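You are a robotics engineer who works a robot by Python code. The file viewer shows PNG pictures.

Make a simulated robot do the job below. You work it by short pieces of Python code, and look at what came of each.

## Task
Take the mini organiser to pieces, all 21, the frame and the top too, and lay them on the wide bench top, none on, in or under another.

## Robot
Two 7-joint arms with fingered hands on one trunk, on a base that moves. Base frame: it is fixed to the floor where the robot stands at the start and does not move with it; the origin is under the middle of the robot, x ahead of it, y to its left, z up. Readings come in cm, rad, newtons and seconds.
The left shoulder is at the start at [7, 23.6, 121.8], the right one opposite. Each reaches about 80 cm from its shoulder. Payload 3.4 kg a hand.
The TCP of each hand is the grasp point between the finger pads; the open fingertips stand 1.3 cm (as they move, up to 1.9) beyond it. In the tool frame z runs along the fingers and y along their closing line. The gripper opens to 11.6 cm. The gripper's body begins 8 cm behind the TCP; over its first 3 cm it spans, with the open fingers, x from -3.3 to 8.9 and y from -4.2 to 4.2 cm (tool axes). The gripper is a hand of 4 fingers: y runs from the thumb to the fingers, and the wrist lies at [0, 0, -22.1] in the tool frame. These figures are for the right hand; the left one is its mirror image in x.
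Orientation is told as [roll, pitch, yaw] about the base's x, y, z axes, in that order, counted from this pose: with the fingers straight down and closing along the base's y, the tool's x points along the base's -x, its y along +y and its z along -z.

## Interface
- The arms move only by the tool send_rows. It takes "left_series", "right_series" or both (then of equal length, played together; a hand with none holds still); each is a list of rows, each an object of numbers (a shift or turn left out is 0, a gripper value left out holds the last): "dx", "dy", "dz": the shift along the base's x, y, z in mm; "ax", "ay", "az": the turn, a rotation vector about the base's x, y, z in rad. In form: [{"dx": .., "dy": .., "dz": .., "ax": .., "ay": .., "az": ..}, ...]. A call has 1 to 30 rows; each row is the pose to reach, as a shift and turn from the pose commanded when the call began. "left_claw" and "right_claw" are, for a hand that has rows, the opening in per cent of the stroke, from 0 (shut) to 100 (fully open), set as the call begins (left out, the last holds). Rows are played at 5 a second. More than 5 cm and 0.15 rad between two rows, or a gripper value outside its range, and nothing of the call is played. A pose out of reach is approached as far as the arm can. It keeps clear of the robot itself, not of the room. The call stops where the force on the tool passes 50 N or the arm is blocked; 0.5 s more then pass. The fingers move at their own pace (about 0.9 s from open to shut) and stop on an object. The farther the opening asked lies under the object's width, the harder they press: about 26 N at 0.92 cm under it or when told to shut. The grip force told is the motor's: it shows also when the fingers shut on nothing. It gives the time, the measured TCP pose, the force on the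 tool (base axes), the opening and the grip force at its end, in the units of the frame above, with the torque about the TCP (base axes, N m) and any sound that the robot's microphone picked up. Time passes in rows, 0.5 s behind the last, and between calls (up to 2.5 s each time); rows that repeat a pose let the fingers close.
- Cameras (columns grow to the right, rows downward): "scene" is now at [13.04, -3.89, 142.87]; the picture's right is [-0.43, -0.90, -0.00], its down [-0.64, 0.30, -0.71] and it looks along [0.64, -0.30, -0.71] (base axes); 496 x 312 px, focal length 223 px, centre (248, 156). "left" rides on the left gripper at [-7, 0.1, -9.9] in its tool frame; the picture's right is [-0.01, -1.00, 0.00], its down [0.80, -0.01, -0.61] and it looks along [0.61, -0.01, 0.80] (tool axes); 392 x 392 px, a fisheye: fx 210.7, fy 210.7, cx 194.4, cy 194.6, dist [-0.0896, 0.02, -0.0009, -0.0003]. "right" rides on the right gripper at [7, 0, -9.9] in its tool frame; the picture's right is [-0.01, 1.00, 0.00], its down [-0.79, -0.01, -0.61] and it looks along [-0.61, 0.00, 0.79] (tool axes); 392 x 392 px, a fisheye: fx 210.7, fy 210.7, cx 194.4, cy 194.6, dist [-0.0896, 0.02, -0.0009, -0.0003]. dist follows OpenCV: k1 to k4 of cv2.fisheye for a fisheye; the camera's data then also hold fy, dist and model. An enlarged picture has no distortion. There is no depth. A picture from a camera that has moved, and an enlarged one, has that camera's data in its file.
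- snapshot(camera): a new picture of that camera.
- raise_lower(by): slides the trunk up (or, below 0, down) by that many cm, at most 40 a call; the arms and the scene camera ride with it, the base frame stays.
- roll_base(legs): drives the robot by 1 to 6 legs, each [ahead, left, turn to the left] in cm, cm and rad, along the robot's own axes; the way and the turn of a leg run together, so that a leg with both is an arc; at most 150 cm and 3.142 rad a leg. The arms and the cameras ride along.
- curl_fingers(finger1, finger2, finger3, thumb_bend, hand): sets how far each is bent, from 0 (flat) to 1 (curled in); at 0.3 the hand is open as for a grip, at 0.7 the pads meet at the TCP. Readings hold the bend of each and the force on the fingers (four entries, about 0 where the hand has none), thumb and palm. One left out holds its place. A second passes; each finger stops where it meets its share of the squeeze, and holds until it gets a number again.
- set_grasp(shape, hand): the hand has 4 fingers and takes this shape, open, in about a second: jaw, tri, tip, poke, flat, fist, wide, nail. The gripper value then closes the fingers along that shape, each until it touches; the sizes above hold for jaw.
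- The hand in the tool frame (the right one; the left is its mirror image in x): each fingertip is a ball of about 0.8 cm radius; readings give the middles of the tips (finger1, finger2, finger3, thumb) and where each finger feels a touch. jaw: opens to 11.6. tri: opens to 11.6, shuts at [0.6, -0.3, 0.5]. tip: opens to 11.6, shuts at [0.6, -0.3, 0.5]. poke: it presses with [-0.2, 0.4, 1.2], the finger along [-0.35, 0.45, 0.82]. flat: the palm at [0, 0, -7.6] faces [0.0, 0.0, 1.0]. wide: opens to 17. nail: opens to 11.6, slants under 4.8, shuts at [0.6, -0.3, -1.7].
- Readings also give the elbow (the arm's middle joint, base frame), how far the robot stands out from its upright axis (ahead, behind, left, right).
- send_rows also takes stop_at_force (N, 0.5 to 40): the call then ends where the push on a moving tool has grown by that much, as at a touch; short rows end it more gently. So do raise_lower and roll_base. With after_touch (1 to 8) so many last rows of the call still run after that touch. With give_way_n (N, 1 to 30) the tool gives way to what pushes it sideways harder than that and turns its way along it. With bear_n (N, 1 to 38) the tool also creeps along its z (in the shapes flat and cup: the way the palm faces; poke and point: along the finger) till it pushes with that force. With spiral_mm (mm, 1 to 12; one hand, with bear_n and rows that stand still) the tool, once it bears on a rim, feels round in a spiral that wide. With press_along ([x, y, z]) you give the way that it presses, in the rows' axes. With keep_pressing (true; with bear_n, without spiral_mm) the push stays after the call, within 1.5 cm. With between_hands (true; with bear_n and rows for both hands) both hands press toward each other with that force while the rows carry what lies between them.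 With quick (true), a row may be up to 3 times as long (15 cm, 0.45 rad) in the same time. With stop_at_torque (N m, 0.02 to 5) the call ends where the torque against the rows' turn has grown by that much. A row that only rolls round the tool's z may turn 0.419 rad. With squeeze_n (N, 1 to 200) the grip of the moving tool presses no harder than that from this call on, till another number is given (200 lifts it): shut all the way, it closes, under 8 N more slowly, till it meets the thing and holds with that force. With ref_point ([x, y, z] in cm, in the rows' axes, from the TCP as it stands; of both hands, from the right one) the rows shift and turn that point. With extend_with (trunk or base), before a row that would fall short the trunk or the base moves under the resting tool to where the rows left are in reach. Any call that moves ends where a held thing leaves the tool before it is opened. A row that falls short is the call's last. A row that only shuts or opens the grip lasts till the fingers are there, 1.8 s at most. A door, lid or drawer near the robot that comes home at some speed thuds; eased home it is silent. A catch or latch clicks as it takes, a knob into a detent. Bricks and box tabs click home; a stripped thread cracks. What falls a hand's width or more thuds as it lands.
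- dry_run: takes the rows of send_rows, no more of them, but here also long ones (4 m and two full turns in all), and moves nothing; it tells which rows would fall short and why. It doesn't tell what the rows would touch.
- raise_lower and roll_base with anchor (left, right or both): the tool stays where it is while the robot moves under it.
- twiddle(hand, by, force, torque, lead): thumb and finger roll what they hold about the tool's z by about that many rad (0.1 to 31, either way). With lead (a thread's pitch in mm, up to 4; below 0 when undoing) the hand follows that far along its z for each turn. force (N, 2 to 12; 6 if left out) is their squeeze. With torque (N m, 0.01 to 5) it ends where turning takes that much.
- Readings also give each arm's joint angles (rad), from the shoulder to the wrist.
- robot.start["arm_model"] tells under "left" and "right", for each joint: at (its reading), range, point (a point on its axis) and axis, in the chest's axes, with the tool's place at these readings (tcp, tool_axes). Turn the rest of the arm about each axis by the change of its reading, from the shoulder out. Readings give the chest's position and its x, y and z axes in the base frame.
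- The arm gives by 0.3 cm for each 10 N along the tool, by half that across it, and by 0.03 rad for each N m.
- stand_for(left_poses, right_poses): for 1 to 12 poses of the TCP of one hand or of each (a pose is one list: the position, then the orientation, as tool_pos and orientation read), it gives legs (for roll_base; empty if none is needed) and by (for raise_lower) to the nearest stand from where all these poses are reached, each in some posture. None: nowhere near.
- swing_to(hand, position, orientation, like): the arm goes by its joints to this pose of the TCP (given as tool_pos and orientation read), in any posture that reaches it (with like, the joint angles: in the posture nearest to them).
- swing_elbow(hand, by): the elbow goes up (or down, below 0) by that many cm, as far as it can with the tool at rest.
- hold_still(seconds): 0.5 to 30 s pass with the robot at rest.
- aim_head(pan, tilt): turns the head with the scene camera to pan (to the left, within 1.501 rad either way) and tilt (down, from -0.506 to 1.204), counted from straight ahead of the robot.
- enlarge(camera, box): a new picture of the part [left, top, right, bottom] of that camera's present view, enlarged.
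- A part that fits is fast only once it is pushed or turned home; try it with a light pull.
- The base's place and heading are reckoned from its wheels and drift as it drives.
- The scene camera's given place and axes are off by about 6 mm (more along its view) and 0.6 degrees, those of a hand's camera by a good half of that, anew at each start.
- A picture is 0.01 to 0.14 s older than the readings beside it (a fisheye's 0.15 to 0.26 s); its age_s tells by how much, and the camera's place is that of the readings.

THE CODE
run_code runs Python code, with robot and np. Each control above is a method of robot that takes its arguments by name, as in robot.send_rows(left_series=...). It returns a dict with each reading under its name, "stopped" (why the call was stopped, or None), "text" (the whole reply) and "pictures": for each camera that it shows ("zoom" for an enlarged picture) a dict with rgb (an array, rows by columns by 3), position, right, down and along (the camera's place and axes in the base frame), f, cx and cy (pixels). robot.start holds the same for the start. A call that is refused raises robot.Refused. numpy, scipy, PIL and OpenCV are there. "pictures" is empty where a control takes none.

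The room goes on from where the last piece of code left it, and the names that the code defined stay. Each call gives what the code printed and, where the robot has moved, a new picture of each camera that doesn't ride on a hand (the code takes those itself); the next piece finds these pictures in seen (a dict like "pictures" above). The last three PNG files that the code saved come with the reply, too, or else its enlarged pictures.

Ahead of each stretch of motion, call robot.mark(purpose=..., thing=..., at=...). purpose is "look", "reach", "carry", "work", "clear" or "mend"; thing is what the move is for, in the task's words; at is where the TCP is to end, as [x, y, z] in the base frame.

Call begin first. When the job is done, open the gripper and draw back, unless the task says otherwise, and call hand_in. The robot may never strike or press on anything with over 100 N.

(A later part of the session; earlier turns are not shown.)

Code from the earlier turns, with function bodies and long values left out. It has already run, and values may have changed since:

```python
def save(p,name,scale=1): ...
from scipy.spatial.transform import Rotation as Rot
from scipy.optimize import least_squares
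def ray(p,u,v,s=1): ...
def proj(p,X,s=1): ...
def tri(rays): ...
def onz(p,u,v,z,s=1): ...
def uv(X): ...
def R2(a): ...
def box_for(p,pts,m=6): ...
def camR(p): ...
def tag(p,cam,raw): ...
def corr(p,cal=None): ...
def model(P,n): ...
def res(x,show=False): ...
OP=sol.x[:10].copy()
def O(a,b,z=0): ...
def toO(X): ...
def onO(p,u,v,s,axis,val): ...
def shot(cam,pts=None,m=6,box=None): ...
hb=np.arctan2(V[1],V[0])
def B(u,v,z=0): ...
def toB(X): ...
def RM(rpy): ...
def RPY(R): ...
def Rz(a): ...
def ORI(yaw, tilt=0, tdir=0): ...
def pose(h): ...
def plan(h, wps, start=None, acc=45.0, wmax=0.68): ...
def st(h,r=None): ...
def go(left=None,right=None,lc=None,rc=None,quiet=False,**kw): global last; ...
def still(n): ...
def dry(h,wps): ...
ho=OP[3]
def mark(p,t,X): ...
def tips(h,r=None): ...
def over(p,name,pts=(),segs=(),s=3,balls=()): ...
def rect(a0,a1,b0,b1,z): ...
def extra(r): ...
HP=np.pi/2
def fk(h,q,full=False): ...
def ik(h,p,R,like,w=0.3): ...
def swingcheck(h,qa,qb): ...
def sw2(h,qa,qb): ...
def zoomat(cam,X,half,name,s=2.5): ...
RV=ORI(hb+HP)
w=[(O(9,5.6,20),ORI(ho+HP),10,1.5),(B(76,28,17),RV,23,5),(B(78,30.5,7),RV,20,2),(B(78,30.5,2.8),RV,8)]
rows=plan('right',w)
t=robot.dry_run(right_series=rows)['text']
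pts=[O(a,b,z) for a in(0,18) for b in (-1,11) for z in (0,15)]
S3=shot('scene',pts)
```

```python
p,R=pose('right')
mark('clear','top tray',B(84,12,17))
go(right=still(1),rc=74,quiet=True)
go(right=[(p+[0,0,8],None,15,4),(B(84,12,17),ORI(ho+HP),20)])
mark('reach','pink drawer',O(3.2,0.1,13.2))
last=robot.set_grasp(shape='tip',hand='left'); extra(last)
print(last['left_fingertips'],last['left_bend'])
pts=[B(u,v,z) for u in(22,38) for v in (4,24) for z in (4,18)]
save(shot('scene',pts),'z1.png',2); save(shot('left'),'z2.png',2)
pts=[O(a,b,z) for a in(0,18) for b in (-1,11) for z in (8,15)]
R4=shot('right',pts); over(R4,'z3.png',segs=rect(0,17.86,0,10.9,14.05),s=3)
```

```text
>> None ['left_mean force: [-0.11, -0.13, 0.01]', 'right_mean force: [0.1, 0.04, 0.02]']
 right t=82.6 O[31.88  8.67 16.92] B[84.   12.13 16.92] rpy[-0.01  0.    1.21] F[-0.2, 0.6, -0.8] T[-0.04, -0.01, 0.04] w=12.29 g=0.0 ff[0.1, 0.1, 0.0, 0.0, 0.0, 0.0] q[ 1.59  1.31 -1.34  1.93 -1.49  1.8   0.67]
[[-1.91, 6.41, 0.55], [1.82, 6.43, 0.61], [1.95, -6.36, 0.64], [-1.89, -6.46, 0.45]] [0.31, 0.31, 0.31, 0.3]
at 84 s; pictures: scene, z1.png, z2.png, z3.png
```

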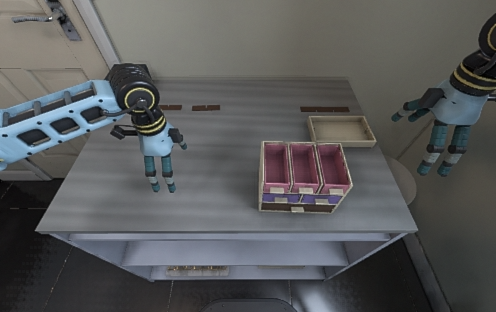

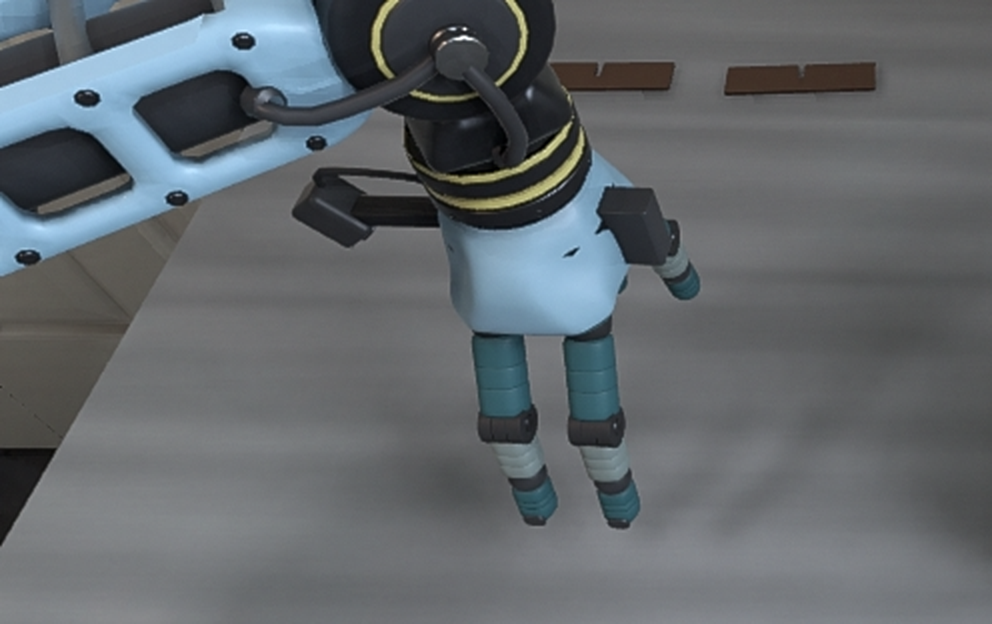

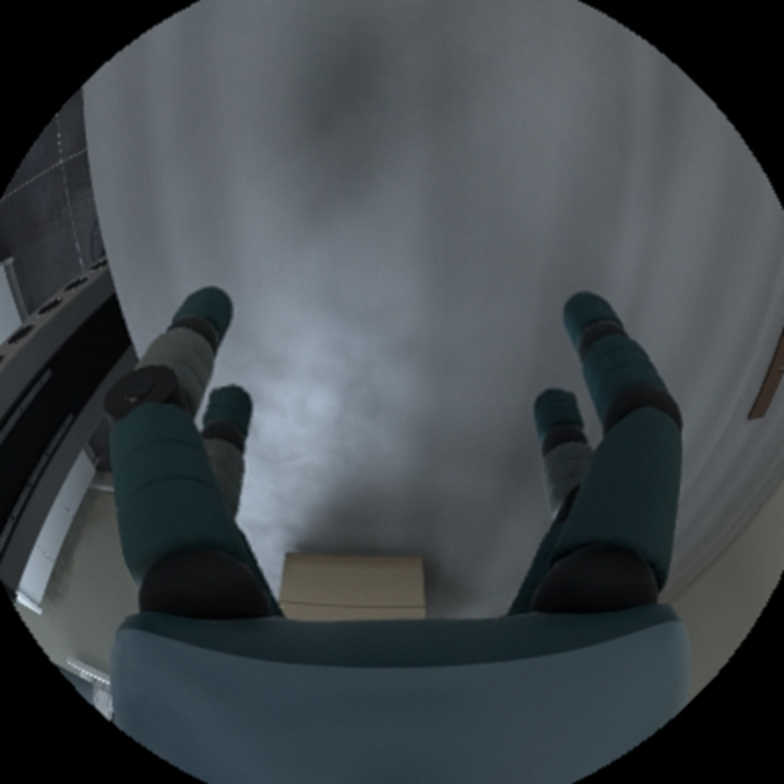

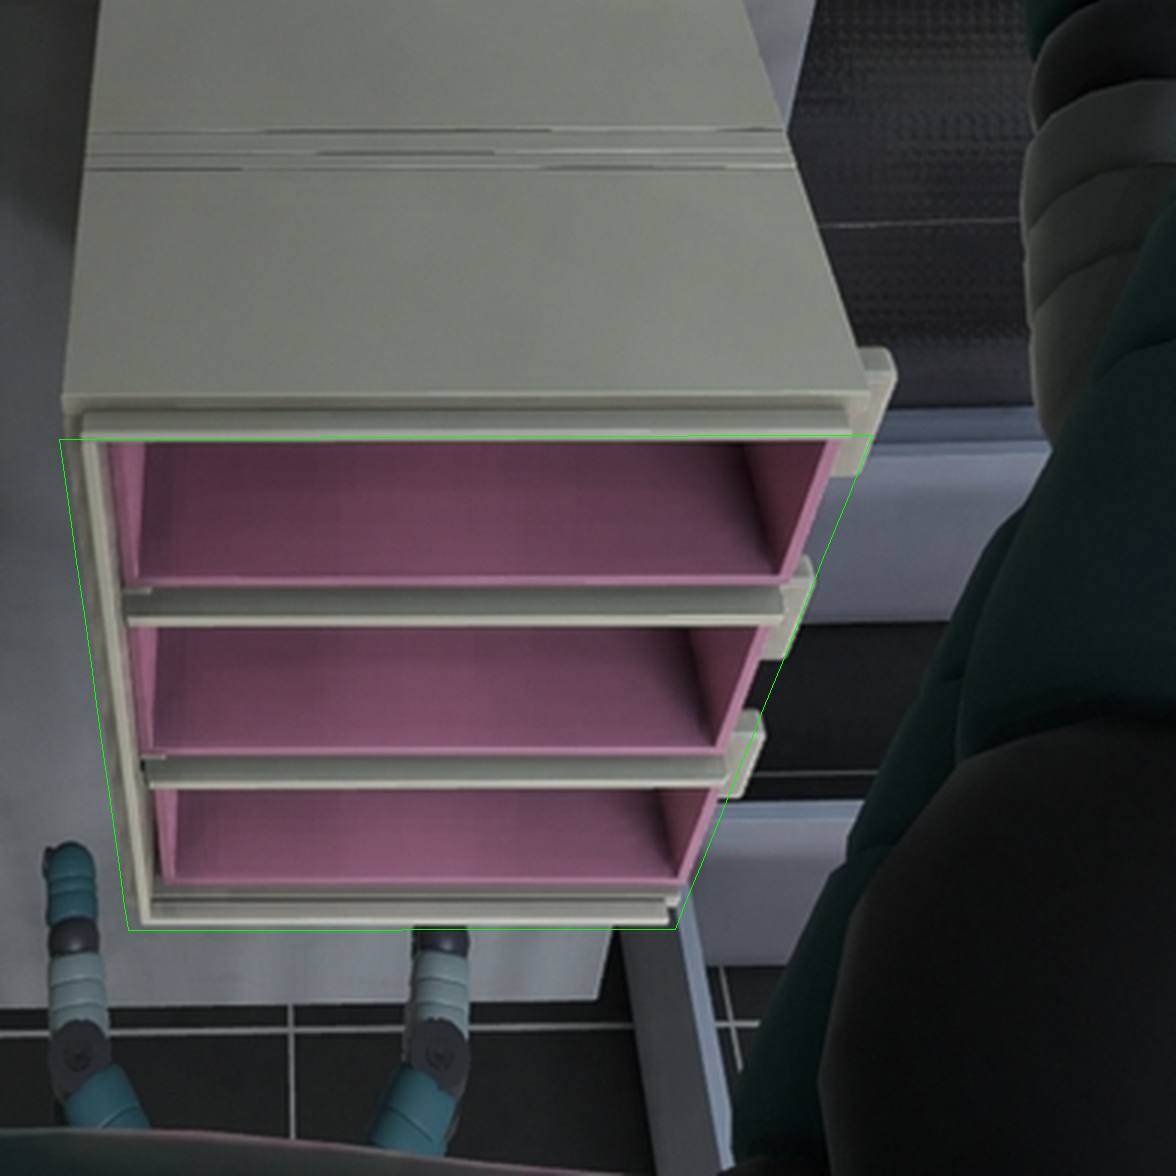

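```python
def refit(obs):
    def f(x):
        old=OP[:4].copy(); OP[0],OP[1],OP[3]=x[0],x[1],x[2]; out=[]
        for p,s,pts in obs:
            q=corr(p)
            for abz,(u,v) in pts:
                o,d=ray(q,u,v,s); out+=list(np.cross(O(*abz)-o,d))
        OP[:4]=old; return np.array(out)
    s_=least_squares(f,[OP[0],OP[1],OP[3]]); print('shift',toO(np.r_[s_.x[:2],OP[2]]),round(s_.x[2]-OP[3],4),'res',np.linalg.norm(s_.fun.reshape(-1,3),axis=1))
    OP[0],OP[1],OP[3]=s_.x; return s_.x[2]
ho=refit([(S3,3,[((0,0,0),(268,826)),((17.86,0,0),(1003,857)),((0,0,13.6),(298,547)),((17.86,0,13.6),(1210,579)),((0,10.9,13.6),(298,131))]),(R4,3,[((17.86,0,13.6),(868,393)),((17.86,10.9,13.6),(63,397))])])
for n,(u,v) in dict(p1l=(331,557),p1r=(578,562),p2l=(622,563),p2r=(875,570),p3l=(930,572),p3r=(1178,579),h1=(385,593),h1r=(518,597)).items(): print(n,onO(S3,u,v,3,1,0))
print(tri([ray(corr(S3),930,572,3),ray(corr(R4),791,582,3)]),toO(tri([ray(corr(S3),930,572,3),ray(corr(R4),791,582,3)])[0]))
go(left=[(O(-4,1,19),ORI(ho+HP),23,5),(O(2.5,0.1,18.5),None,20,1.5),(O(2.5,0.1,16.5),None,8)],lc=18)
print(last['left_fingertips'],[toO(t) for t in tips('left')])
pts=[O(a,b,z) for a in(-3,10) for b in (-5,8) for z in (10,22)]
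over(shot('scene',pts),'z1.png',segs=rect(0.6,5.55,0,10.2,13.6),balls=tips('left'),s=2.5)
over(shot('left'),'z2.png',segs=rect(0.6,5.55,0,10.2,13.6),balls=tips('left'),s=2.5)
```

```text
shift [ 0.27 -0.11  0.  ] 0.0047 res [0.09 0.05 0.06 0.04 0.03 0.01 0.03]
p1l [ 0.7   0.   13.15]
p1r [ 5.57  0.   13.3 ]
p2l [ 6.44  0.   13.32]
p2r [11.39  0.   13.4 ]
p3l [12.47  0.   13.4 ]
p3r [17.28  0.   13.48]
h1 [ 1.88  0.   11.8 ]
h1r [ 4.58  0.   11.83]
(array([ 49.9 , -56.76,  93.21]), [0.02, 0.02]) [12.44 -0.01 13.45]
 left t=86.2 O[ 2.57  0.07 16.65] B[54.6   4.74 16.65] rpy[ 0.   -0.    1.21] F[0.5, 0.4, -0.2] T[0.01, 0.01, 0.02] w=2.02 g=0.0 ff[0.0, 0.0, 0.0, 0.1, 0.0, 0.1] q[ 1.67  0.17 -1.44  1.79 -1.44  1.69  1.6 ]
[[-1.84, 1.84, 0.53], [1.9, 1.86, 0.37], [1.89, -1.91, 0.37], [-1.94, -1.84, 0.47]] [array([ 0.72, -1.76, 16.12]), array([ 4.46, -1.79, 16.28]), array([ 4.46,  1.98, 16.27]), array([ 0.63,  1.92, 16.18])]
at 86 s; pictures: scene, z1.png, z2.png
```

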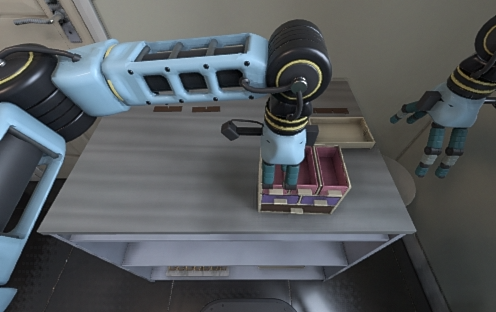

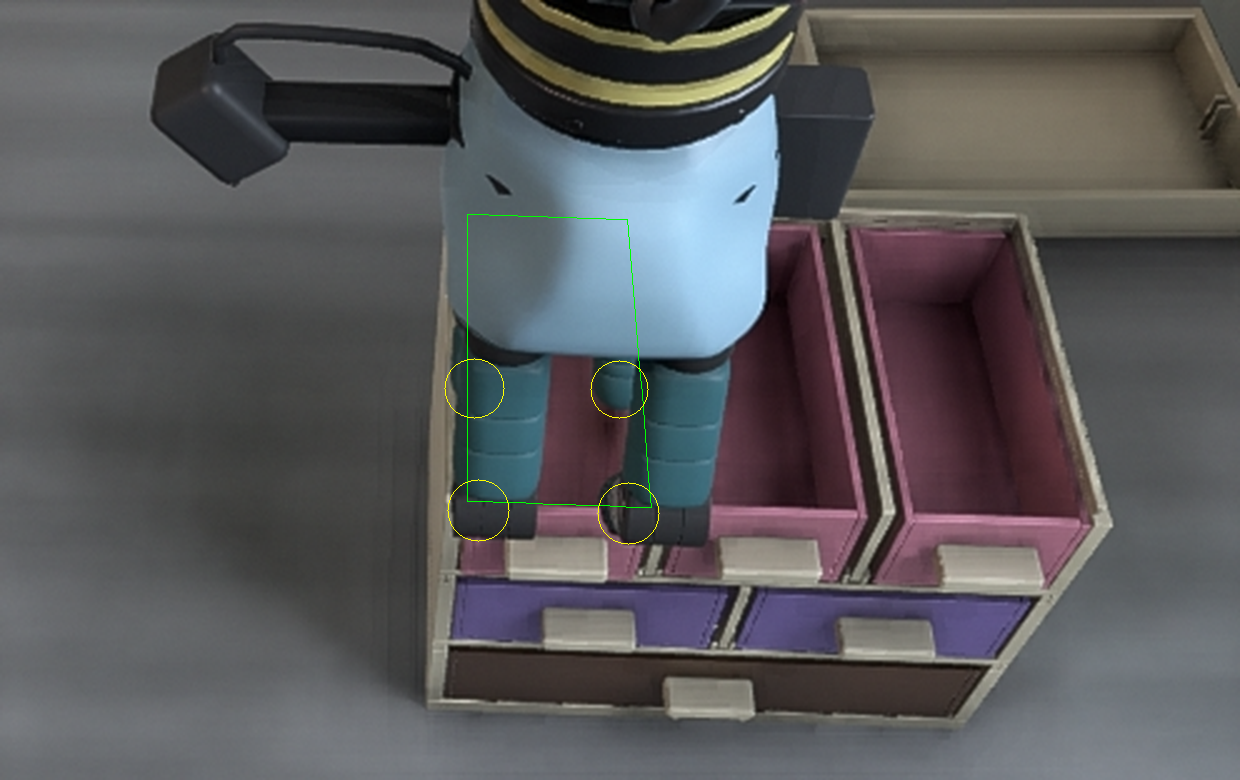

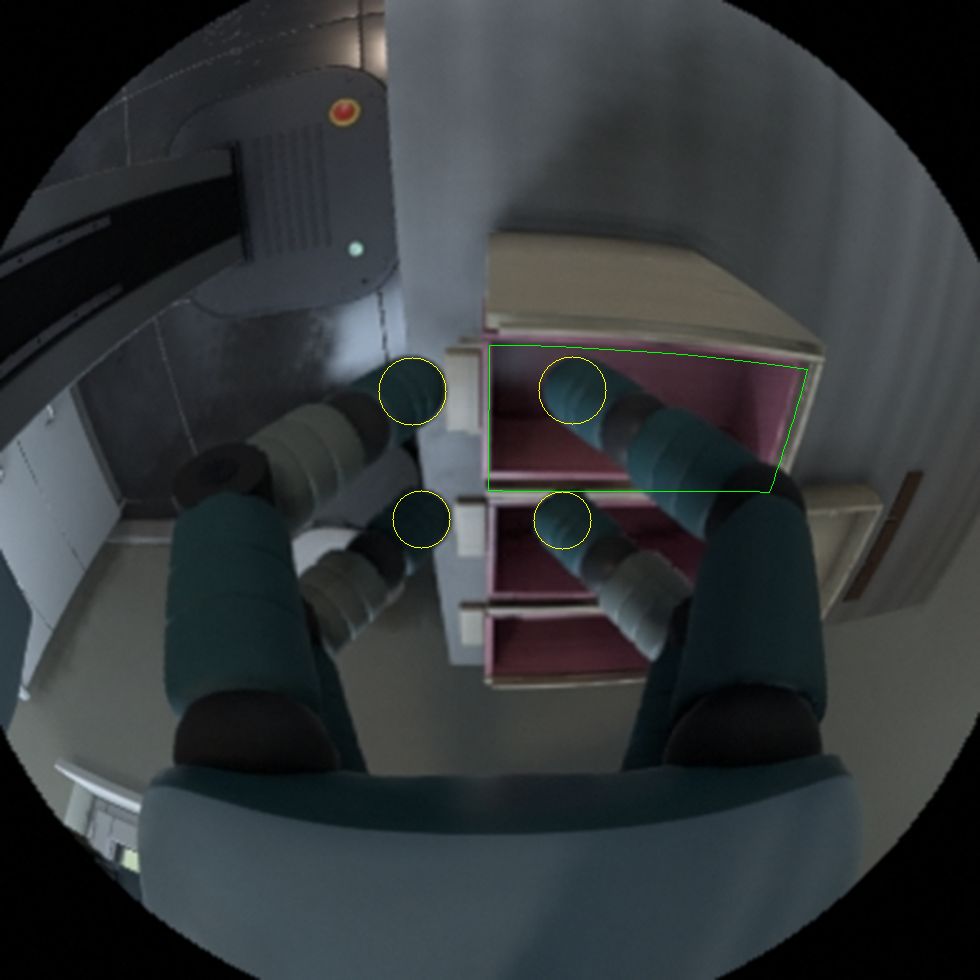

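```python
RO=ORI(ho+HP)
mark('reach','pink drawer',O(17.2,0.1,13.35))
go(left=[(O(17.2,0.1,17),RO,20,1.5),(O(17.2,0.1,15.2),None,8)])
print([toO(t) for t in tips('left')])
segs=rect(12.45,17.3,0,10.2,13.45)+rect(0,17.86,0,10.9,13.6)
pts=[O(a,b,z) for a in(11,21) for b in (-3,5) for z in (12,16)]
over(shot('left',pts),'z1.png',segs=segs,balls=tips('left'),s=2.5)
over(shot('right',pts),'z2.png',segs=segs,balls=tips('left'),s=2.5)
over(shot('scene',pts),'z3.png',segs=segs,balls=tips('left'),s=2.5)
```

```text
left t=88.1 O[17.11 -0.08 15.17] B[69.12  4.01 15.17] rpy[ 0.   -0.    1.21] F[-0.2, 0.0, -0.3] T[0.0, -0.02, -0.01] w=2.02 g=0.1 ff[0.1, 0.0, 0.0, 0.0, 0.0, 0.0] q[ 1.7  -0.39 -1.5   1.16 -1.48  1.64  1.51]
[array([15.26, -1.91, 14.64]), array([19.  , -1.94, 14.8 ]), array([19.  ,  1.83, 14.79]), array([15.17,  1.77, 14.69])]
at 88 s; pictures: scene, z1.png, z2.png, z3.png
```

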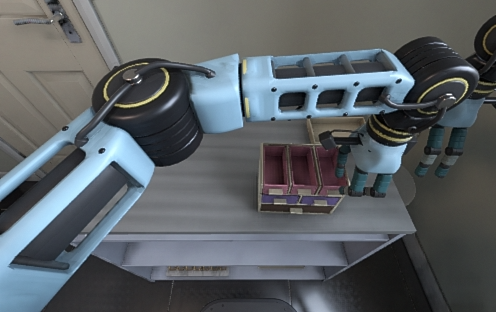

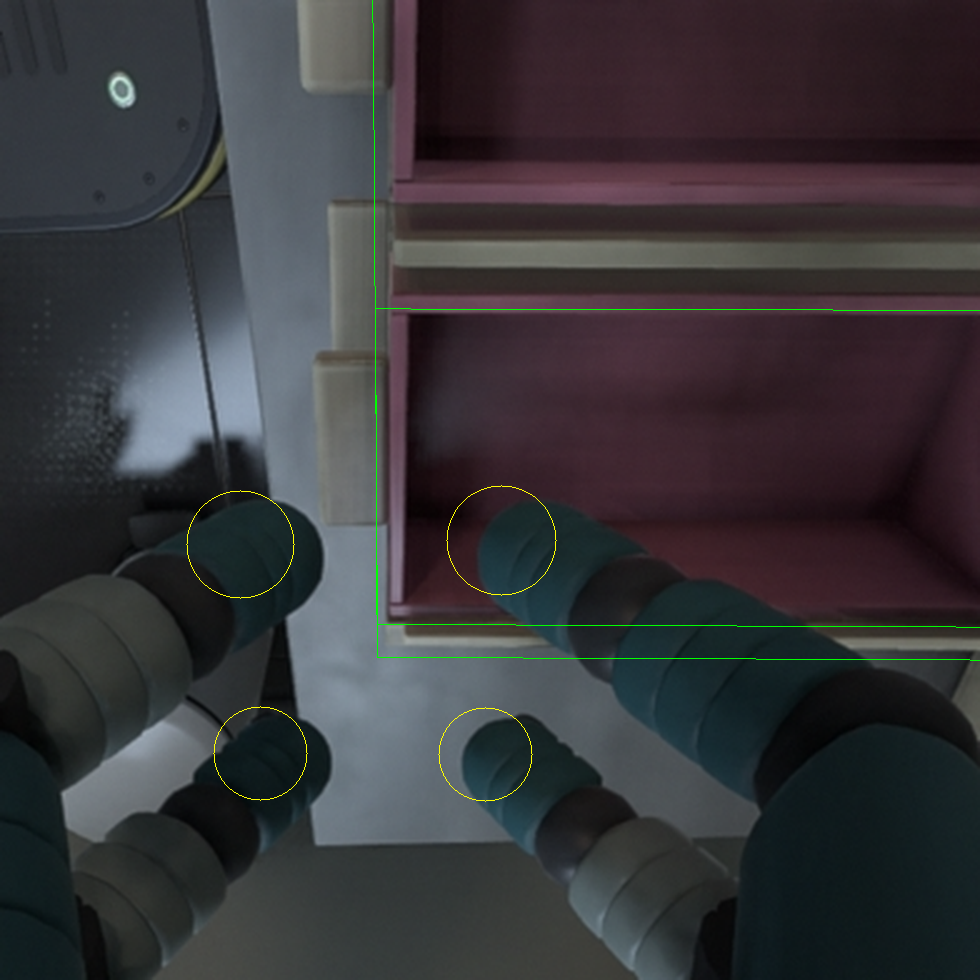

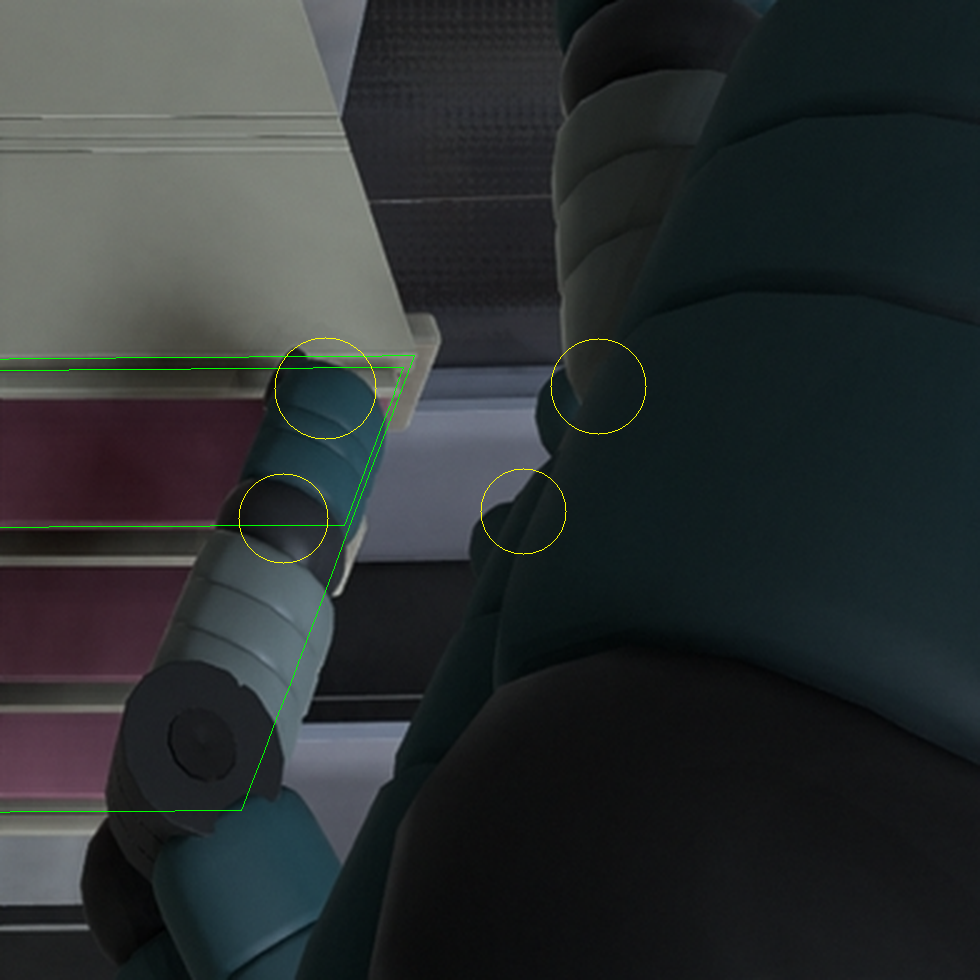

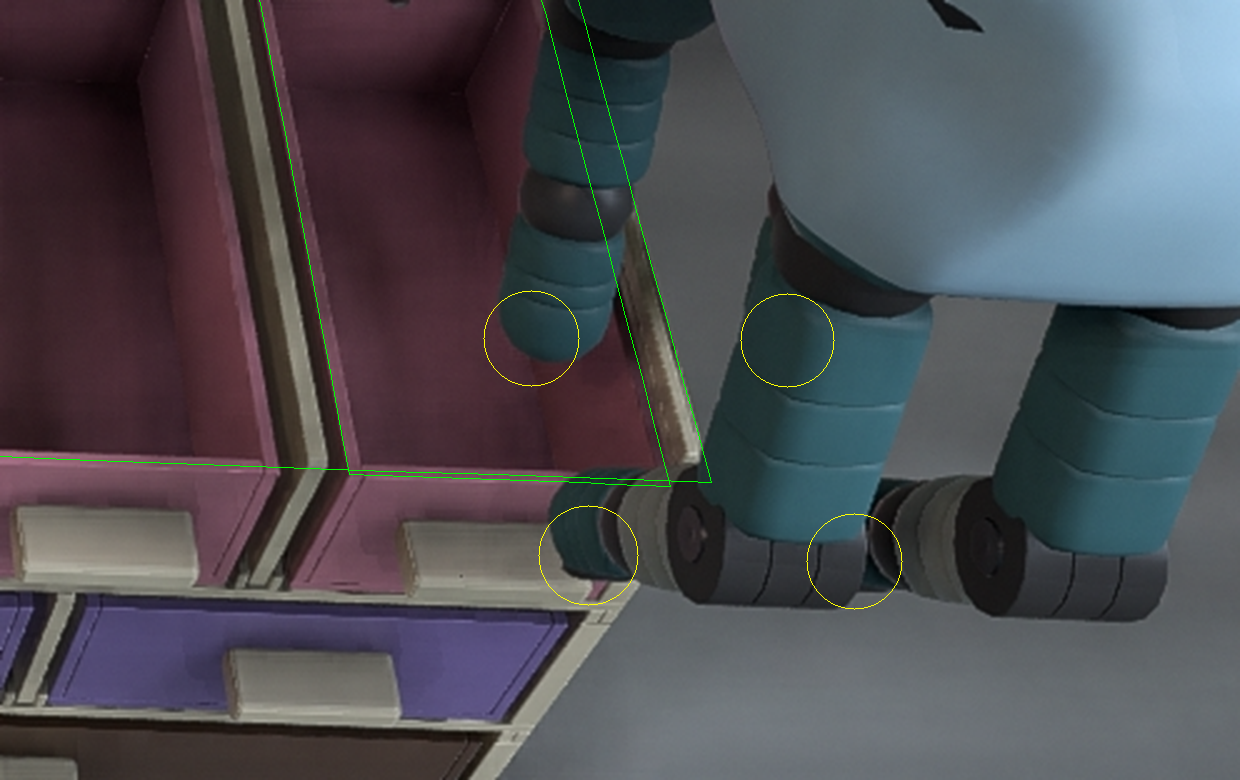

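```python
r=robot.snapshot(camera='left'); print(r.keys()); print(r['text'])
pp=r['pictures']['left']; p,R=pose('left'); print(R.T@(np.array(pp['position'])-p), pp['position'],pp['right'])
print(R.T@camR(pp))
```

```text
dict_keys(['stopped', 'text', 'taken', 'pictures'])
taken
[-6.89 -0.19 -9.88] [ 50.82 -54.74 104.81] [ 0.94 -0.34 -0.  ]
[[-0.01  0.8   0.6 ]
 [-1.   -0.01 -0.  ]
 [ 0.   -0.6   0.8 ]]
at 88 s; pictures: none, as the robot has not moved
```

```python
CT={}
for h in('left','right'):
    pp=robot.start['pictures'][h]; p=np.array(robot.start[h+'_tool_pos']); R=RM(robot.start[h+'_orientation'])
    CT[h]=(R.T@(np.array(pp['position'])-p),R.T@camR(pp)); print(CT[h][0])
def fresh(h):
    pp=robot.snapshot(camera=h)['pictures'][h]; R=Rot.from_matrix(camR(pp)@CT[h][1].T).as_matrix(); return np.array(pp['position'])-R@CT[h][0],R
CMD={'left':None,'right':None}
def pose(h):
    if CMD[h] is None: CMD[h]=fresh(h)
    return CMD[h][0].copy(),CMD[h][1].copy()
def tips(h):
    p,R=fresh(h); return p+np.array(last[h+'_fingertips'])@R.T
def go(left=None,right=None,lc=None,rc=None,quiet=False,**kw):
    global last
    a={}
    for h,w in(('left',left),('right',right)):
        if w is not None: pose(h); a[h+'_series']=w if isinstance(w[0],dict) else plan(h,w)
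    n=max(len(v) for v in a.values())
    for k in a: a[k]=a[k]+[a[k][-1]]*(n-len(a[k]))
    ser=dict(a)
    if lc is not None: a['left_claw']=float(lc)
    if rc is not None: a['right_claw']=float(rc)
    last=robot.send_rows(**a,**kw); extra(last)
    for k,rows in ser.items():
        h=k[:-7]; r=rows[-1]
        if last['stopped'] or 'short' in last['text'] or 'bear_n' in kw: CMD[h]=None
        else: CMD[h]=(CMD[h][0]+np.array([r.get(x,0) for x in('dx','dy','dz')])/10,Rot.from_rotvec([r.get(x,0) for x in('ax','ay','az')]).as_matrix()@CMD[h][1])
        if not quiet: st(h)
    return last
def extra(r):
    tx=[l[:110] for l in r['text'].split('\n') if not any(l.startswith(k+':') for k in robot.start) and 'joints allow' not in l and '_touch' not in l]
    if tx: print('  >>',tx)
print(toO(pose('left')[0]),RPY(pose('left')[1]),toO(pose('right')[0]))
go(left=[(O(17.25,0.15,13.35),RO,3)],stop_at_force=4)
go(left=still(1),lc=0,squeeze_n=20)
print([toO(t) for t in tips('left')],last.get('left_touch'))
mark('carry','pink drawer',B(7.5,28.5,3.5))
go(left=[(O(17.25,0.1,14.6),RO,2)],stop_at_force=5)
pts=[O(a,b,z) for a in(8,21) for b in (-3,11) for z in (9,17)]
save(shot('scene',pts),'z1.png',2); save(shot('right',pts),'z2.png',2); save(shot('left'),'z3.png',2)
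```

```text
[ -7.01   0.07 -10.  ]
[ 6.96 -0.03 -9.82]
[17.25  0.15 15.06] [0.01 0.   1.21] [31.69  8.58 16.96]
 left t=89.2 O[17.31  0.11 13.36] B[69.33  4.19 13.36] rpy[-0.01 -0.    1.22] F[0.0, 0.2, 0.4] T[-0.04, -0.02, 0.0] w=2.02 g=0.1 ff[0.0, 0.0, 0.1, 0.0, 0.1, 0.0] q[ 1.67 -0.38 -1.53  1.18 -1.5   1.61  1.53]
  >> ['left_mean force: [0.15, -0.08, 0.05]', 'right_mean force: [0.1, -0.12, 0.02]']
 left t=90.7 O[17.31  0.1  13.36] B[69.33  4.18 13.36] rpy[-0.01 -0.    1.22] F[-0.4, -0.5, -0.6] T[-0.03, -0.04, 0.0] w=0.0 g=19.7 ff[16.5, 0.0, 0.1, 0.0, 15.5, 0.0] q[ 1.67 -0.38 -1.53  1.18 -1.5   1.61  1.53]
[array([15.1 , -0.54, 12.96]), array([18.97, -0.33, 13.08]), array([18.91,  0.62, 13.11]), array([15.18,  0.57, 13.  ])] [[-1.87, 0.17, 0.62], None, None, [-1.89, -0.02, 0.53]]
  >> ['stopped in row 2 (left hand): the force on the tool changed by as much as was asked; the commanded pose now li']
 left t=91.7 O[17.18  0.06 13.77] B[69.2   4.14 13.77] rpy[-0.01 -0.    1.22] F[0.9, 0.0, 5.1] T[0.09, -0.03, 0.01] w=0.0 g=17.8 ff[0.0, 0.1, 0.1, 0.0, 0.1, 0.1] q[ 1.68 -0.38 -1.52  1.17 -1.49  1.62  1.52]
at 92 s; pictures: scene, z1.png, z2.png, z3.png
```

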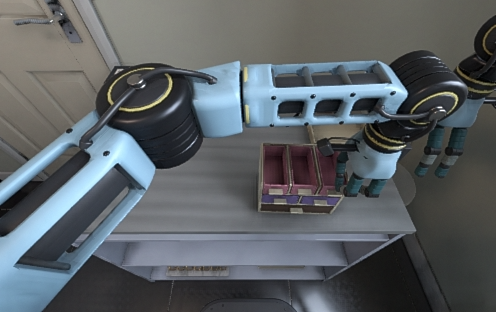

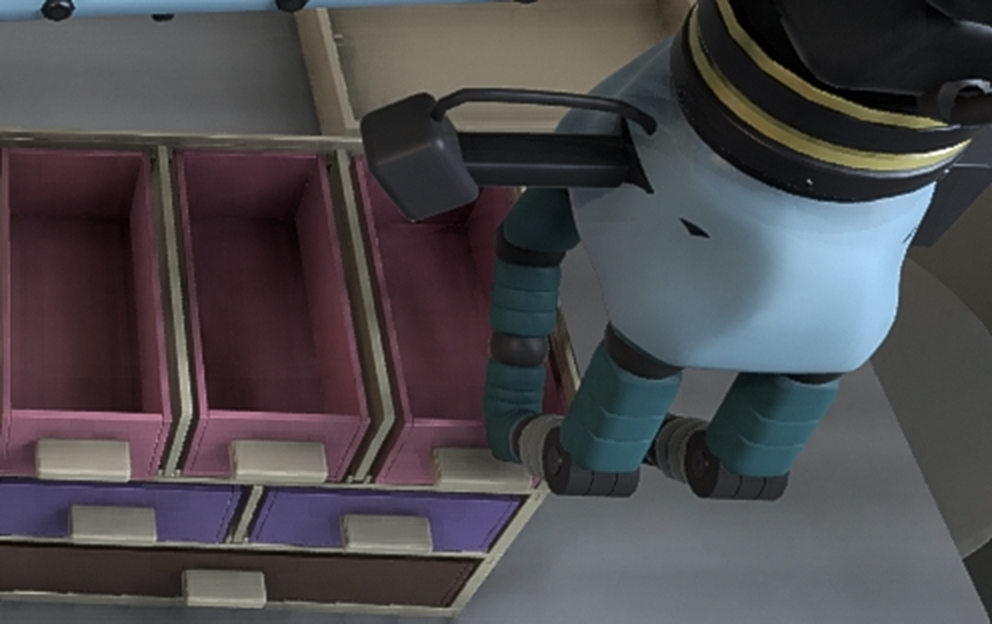

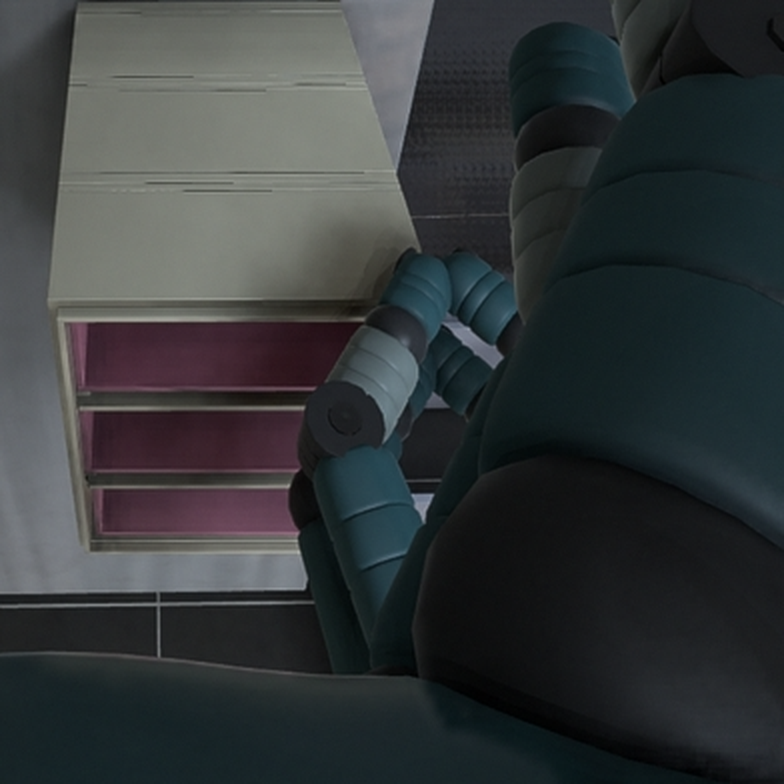

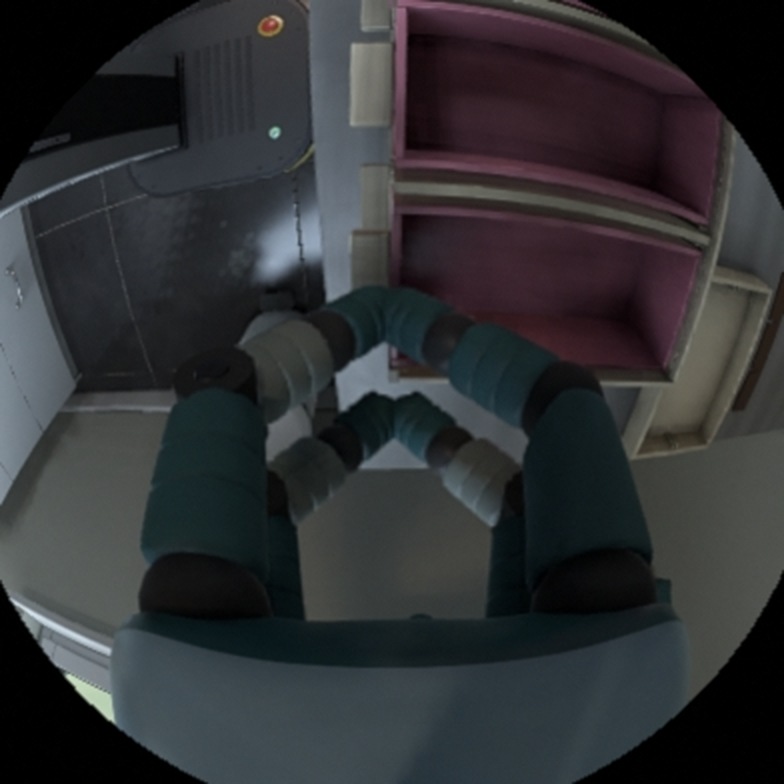

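```python
print(last['text'])
print([toO(t) for t in tips('left')])
pts=[O(a,b,z) for a in(12,20) for b in (-2,3) for z in (10,15)]
segs=rect(12.45,17.3,0,10.2,13.45)+rect(0,17.86,0,10.9,13.6)
Sx=shot('scene',pts); over(Sx,'z1.png',segs=segs,balls=tips('left'),s=2.5)
Rx=shot('right',pts); over(Rx,'z2.png',segs=segs,balls=tips('left'),s=2.5)
Lx=shot('left',pts); over(Lx,'z3.png',segs=segs,balls=tips('left'),s=2.5)
```

```text
time: 91.7
left_tool_pos: [48.31, -61.22, 93.52]
left_orientation: [-0.006, -0.004, 1.222]
left_force: [0.9, 0.0, 5.1]
left_torque: [0.09, -0.03, 0.01]
left_gripper_width: 0.0
left_grasp_force: 17.8
left_shape: tip
left_bend: [0.71, 0.72, 0.72, 0.74]
left_finger forces: [0.0, 0.1, 0.1, 0.0, 0.1, 0.1]
left_fingertips: [[-1.86, 0.56, 0.38], [1.91, 0.47, 0.3], [1.85, -0.48, 0.28], [-1.89, -0.03, 0.16]]
left_joint angles: [1.676, -0.384, -1.524, 1.171, -1.492, 1.618, 1.524]
left_elbow: [54.19, -31.2, 114.15]
right_tool_pos: [51.27, -77.8, 96.66]
right_orientation: [-0.005, 0.003, 1.209]
right_force: [-1.2, 0.6, 1.0]
right_torque: [0.0, 0.02, 0.0]
right_gripper_width: 12.29
right_grasp_force: 0.2
right_shape: wide
right_bend: [0.25, 0.25, 0.25, 0.3]
right_finger forces: [0.0, 0.1, 0.0, 0.0, 0.0, 0.1]
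right_fingertips: [[1.9, 7.07, 0.19], [-1.88, 7.14, 0.21], [-1.93, -7.07, 0.21], [2.0, -7.06, 0.23]]
right_joint angles: [1.534, 1.309, -1.295, 1.932, -1.501, 1.796, 0.675]
right_elbow: [21.89, -83.65, 112.19]
left joints allow a turn about the tool's z of: [4.363, -1.396]
trunk travel left (down, up): [-62.1, 31.9]
robot x, y, heading: [21.42, -31.64, -0.314]
stands out: [50.9, 26.3, 30.2, 56.2]
chest position: [21.46, -32.1, 111.46]
chest axes: [[0.9511, -0.3089, -0.0021], [0.3089, 0.9511, 0.0019], [0.0014, -0.0025, 1.0]]
head pan, tilt: [-0.002, 0.92]
stopped in row 2 (left hand): the force on the tool changed by as much as was asked; the commanded pose now lies on the row's line, as far along as the tool got
[array([15.3 , -0.61, 13.32]), array([19.06, -0.49, 13.4 ]), array([19.  ,  0.46, 13.43]), array([15.26, -0.02, 13.55])]
at 92 s; pictures: z1.png, z2.png, z3.png
```

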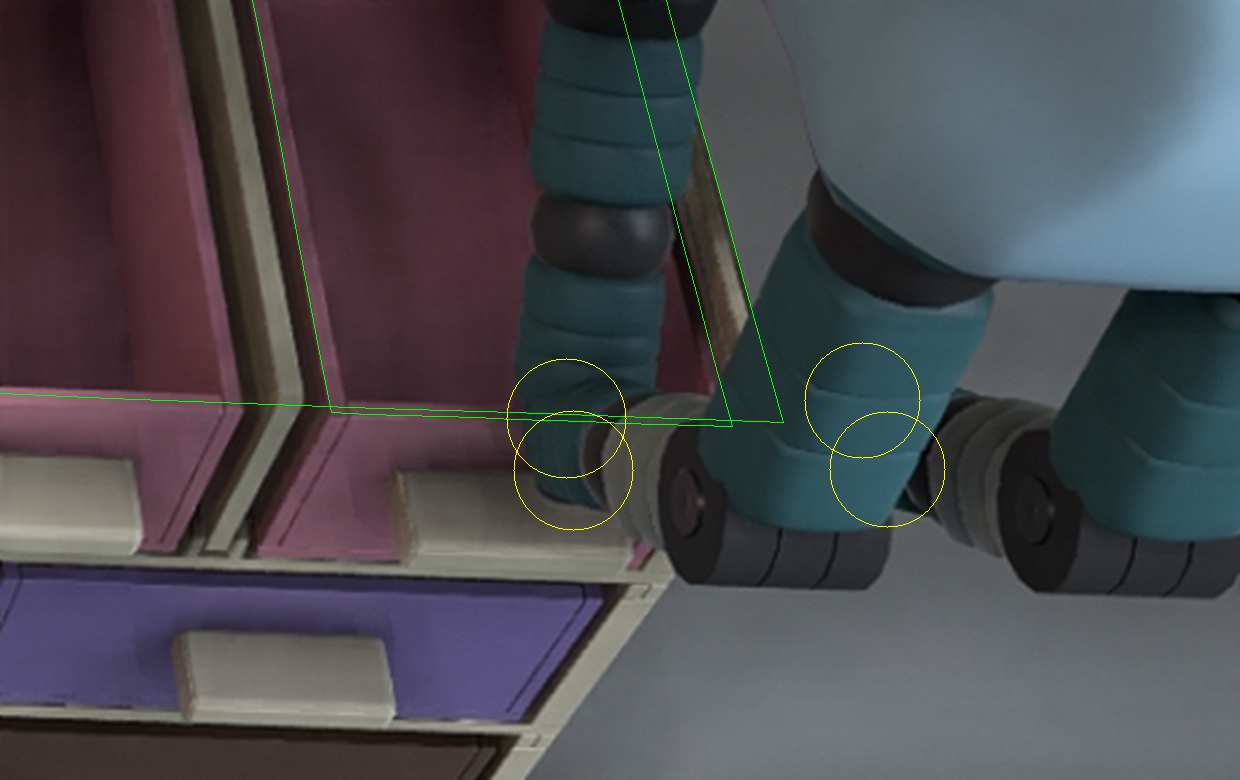

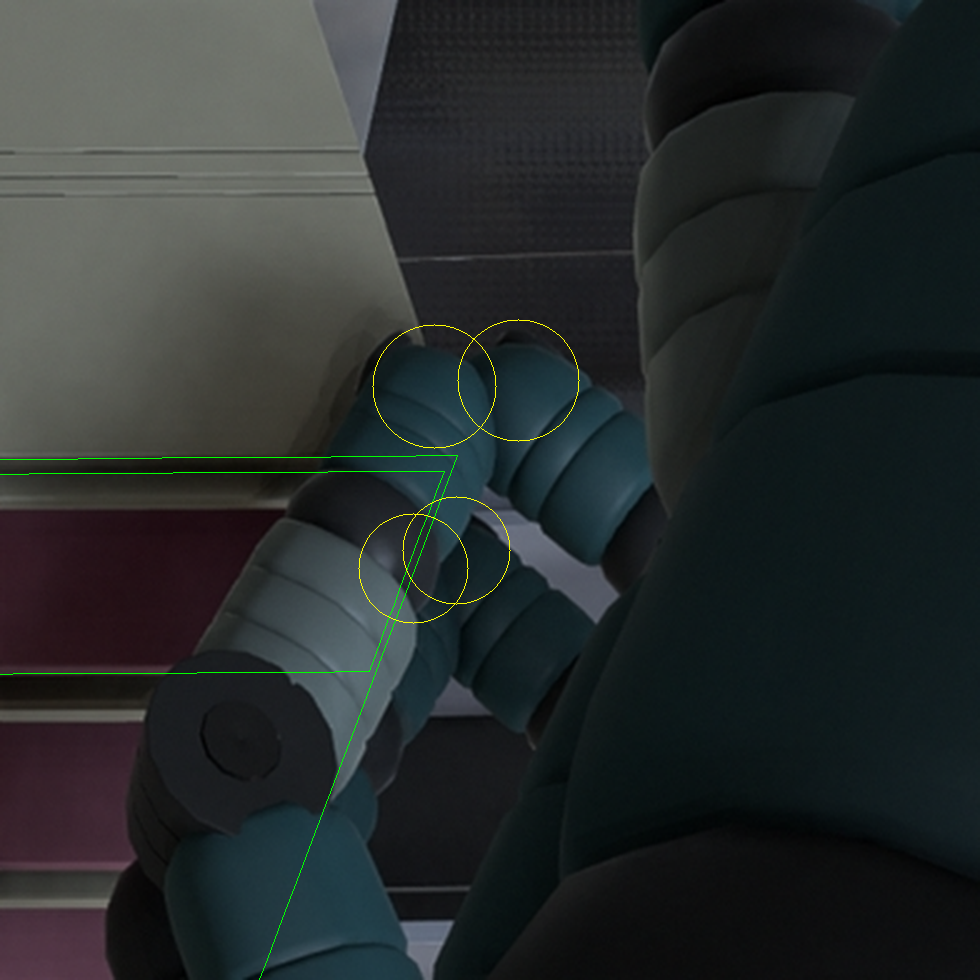

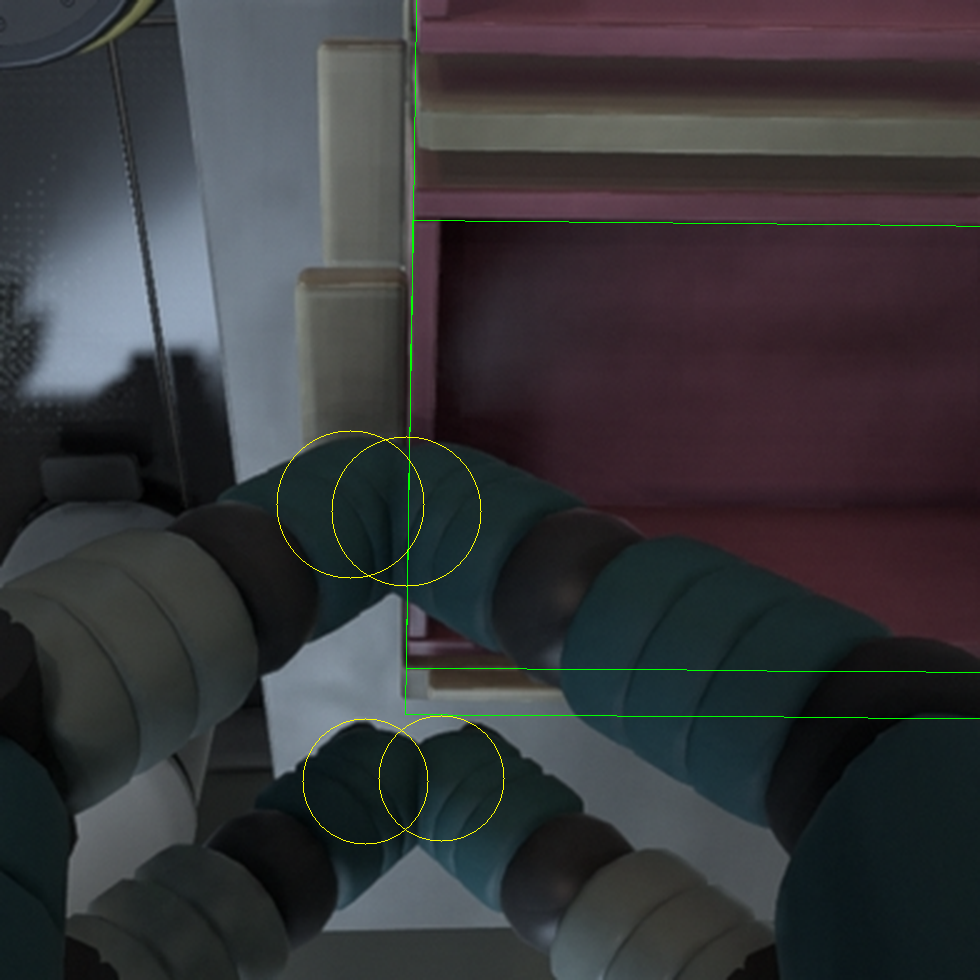

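```python
mark('mend','pink drawer',O(17.25,0.15,12.6))
p,R=pose('left')
go(left=[(O(17.25,0.15,14.2),RO,3)],lc=16)
go(left=[(O(17.25,0.15,12.6),RO,2.5)],stop_at_force=3)
go(left=still(1),lc=0,squeeze_n=13)
print(last['left_fingertips'],last.get('left_touch'))
pts=[O(a,b,z) for a in(12,20) for b in (-2,3) for z in (10,15)]
Sx=shot('scene',pts); over(Sx,'z1.png',segs=segs,balls=tips('left'),s=2)
Lx=shot('left',pts); over(Lx,'z3.png',segs=segs,balls=tips('left'),s=2)
```

```text
left t=92.6 O[17.29  0.28 14.03] B[69.32  4.35 14.03] rpy[-0.01  0.    1.21] F[0.7, 0.7, -0.7] T[0.0, 0.02, 0.01] w=1.76 g=0.0 ff[0.1, 0.1, 0.0, 0.0, 0.1, 0.0] q[ 1.68 -0.39 -1.52  1.16 -1.49  1.62  1.51]
  >> ['stopped in row 4 (left hand): the force on the tool changed by as much as was asked; the commanded pose now li']
 left t=94.1 O[17.3   0.23 12.9 ] B[69.33  4.31 12.9 ] rpy[-0.    0.    1.21] F[-0.4, 0.1, 1.3] T[0.02, 0.03, -0.01] w=1.89 g=0.1 ff[1.2, 0.1, 0.0, 0.1, 0.1, 0.0] q[ 1.66 -0.39 -1.54  1.16 -1.5   1.6   1.51]
  >> ['left_mean force: [-0.79, 0.49, 2.44]', 'right_mean force: [0.05, 0.21, 0.06]']
 left t=95.6 O[17.4   0.14 13.02] B[69.43  4.21 13.02] rpy[-0.   -0.    1.21] F[-1.5, 0.5, 2.8] T[0.08, 0.14, 0.04] w=0.03 g=13.2 ff[13.8, 0.0, 0.0, 0.1, 10.1, 0.0] q[ 1.66 -0.39 -1.54  1.16 -1.5   1.6   1.51]
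[[-1.91, 1.38, 0.5], [1.91, 0.53, 0.42], [1.89, -0.66, 0.39], [-1.91, -0.44, 0.42]] [[-1.98, 1.47, 1.24], None, None, [-1.85, 0.22, 0.36]]
at 96 s; pictures: scene, z1.png, z3.png
```

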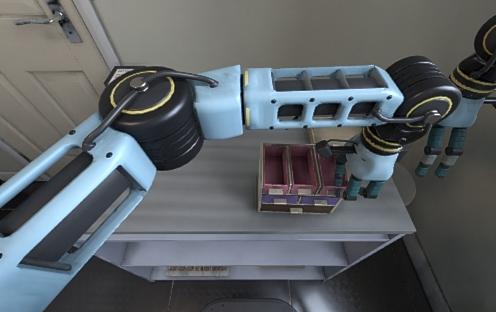

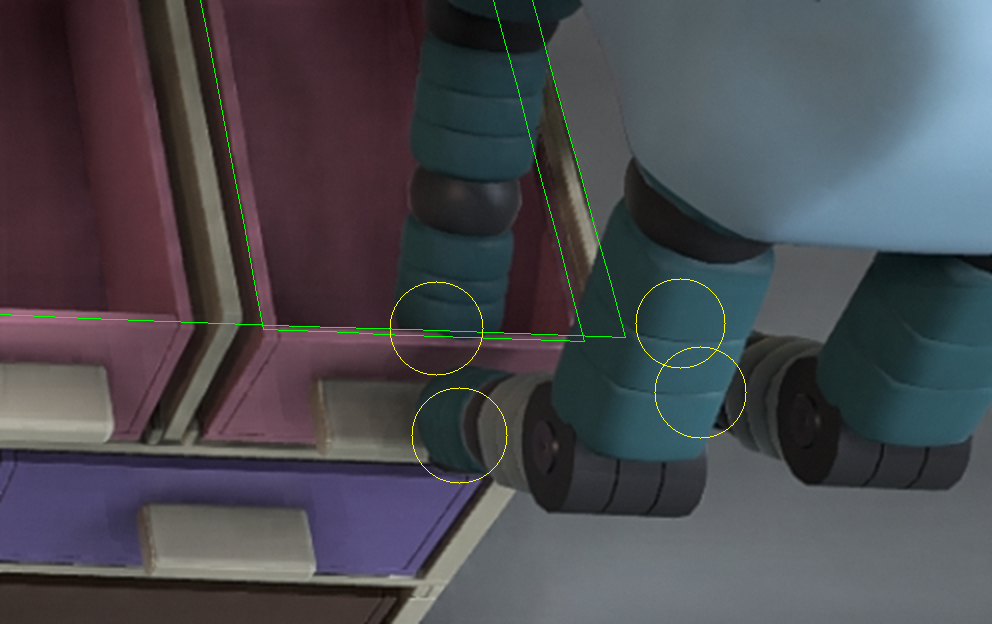

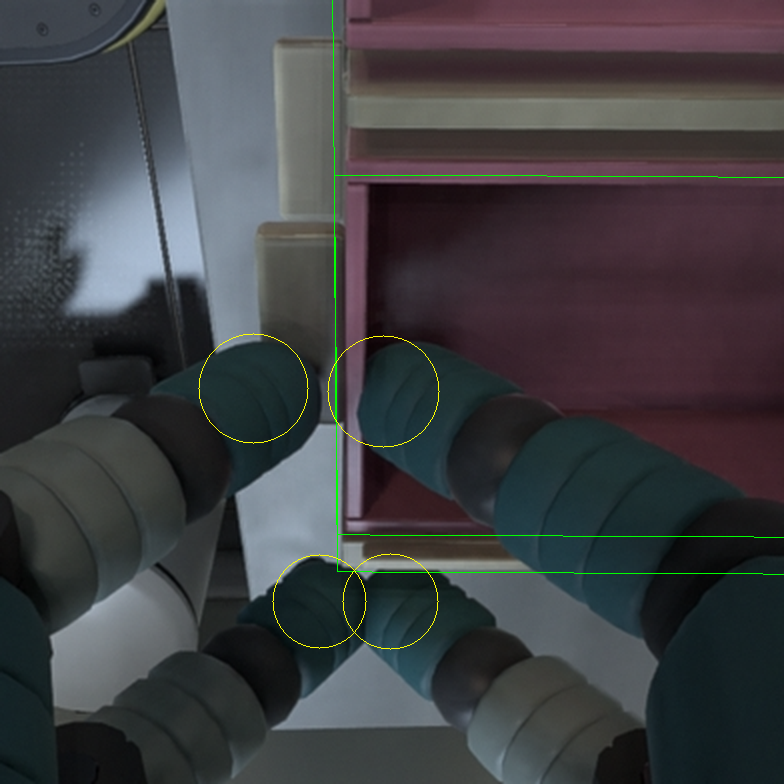

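```python
mark('mend','pink drawer',O(17.25,-0.5,11.8))
go(left=[(O(17.25,-0.4,13.4),RO,2.5)],lc=28)
go(left=[(O(17.25,-0.5,11.8),RO,2.5)],stop_at_force=3)
go(left=still(1),lc=0,squeeze_n=14)
print(last['left_fingertips'],last.get('left_touch'))
pts=[O(a,b,z) for a in(12,20) for b in (-2,3) for z in (10,15)]
Sx=shot('scene',pts); over(Sx,'z1.png',segs=segs,balls=tips('left'),s=2)
Lx=shot('left',pts); over(Lx,'z3.png',segs=segs,balls=tips('left'),s=2)
```

```text
left t=96.7 O[17.36 -0.42 13.42] B[69.36  3.65 13.42] rpy[-0.01  0.    1.21] F[0.3, 0.3, 0.4] T[0.01, -0.01, 0.03] w=3.28 g=0.0 ff[0.1, 0.0, 0.0, 0.0, 0.0, 0.1] q[ 1.67 -0.38 -1.53  1.2  -1.49  1.61  1.53]
 left t=98.0 O[17.22 -0.48 11.75] B[69.22  3.6  11.75] rpy[-0.01  0.    1.21] F[0.2, 0.8, -0.1] T[0.01, 0.02, 0.02] w=3.33 g=0.0 ff[0.1, 0.0, 0.0, 0.0, 0.0, 0.0] q[ 1.65 -0.38 -1.56  1.21 -1.51  1.58  1.54]
  >> ['left_mean force: [0.15, -0.05, 0.11]', 'right_mean force: [0.01, 0.05, -0.02]']
 left t=99.9 O[17.23 -0.5  11.72] B[69.23  3.58 11.72] rpy[-0.    0.    1.21] F[-0.3, 0.5, -0.4] T[0.0, 0.04, 0.0] w=0.81 g=14.3 ff[13.1, 0.1, 0.0, 0.0, 13.3, 0.1] q[ 1.65 -0.38 -1.56  1.21 -1.51  1.58  1.54]
[[-1.88, 1.45, 0.47], [1.93, 0.37, 0.24], [1.93, -0.59, 0.18], [-1.97, -1.09, 0.4]] [[-1.92, 0.88, 0.48], None, None, [-1.86, -0.61, 0.36]]
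at 100 s; pictures: scene, z1.png, z3.png
```

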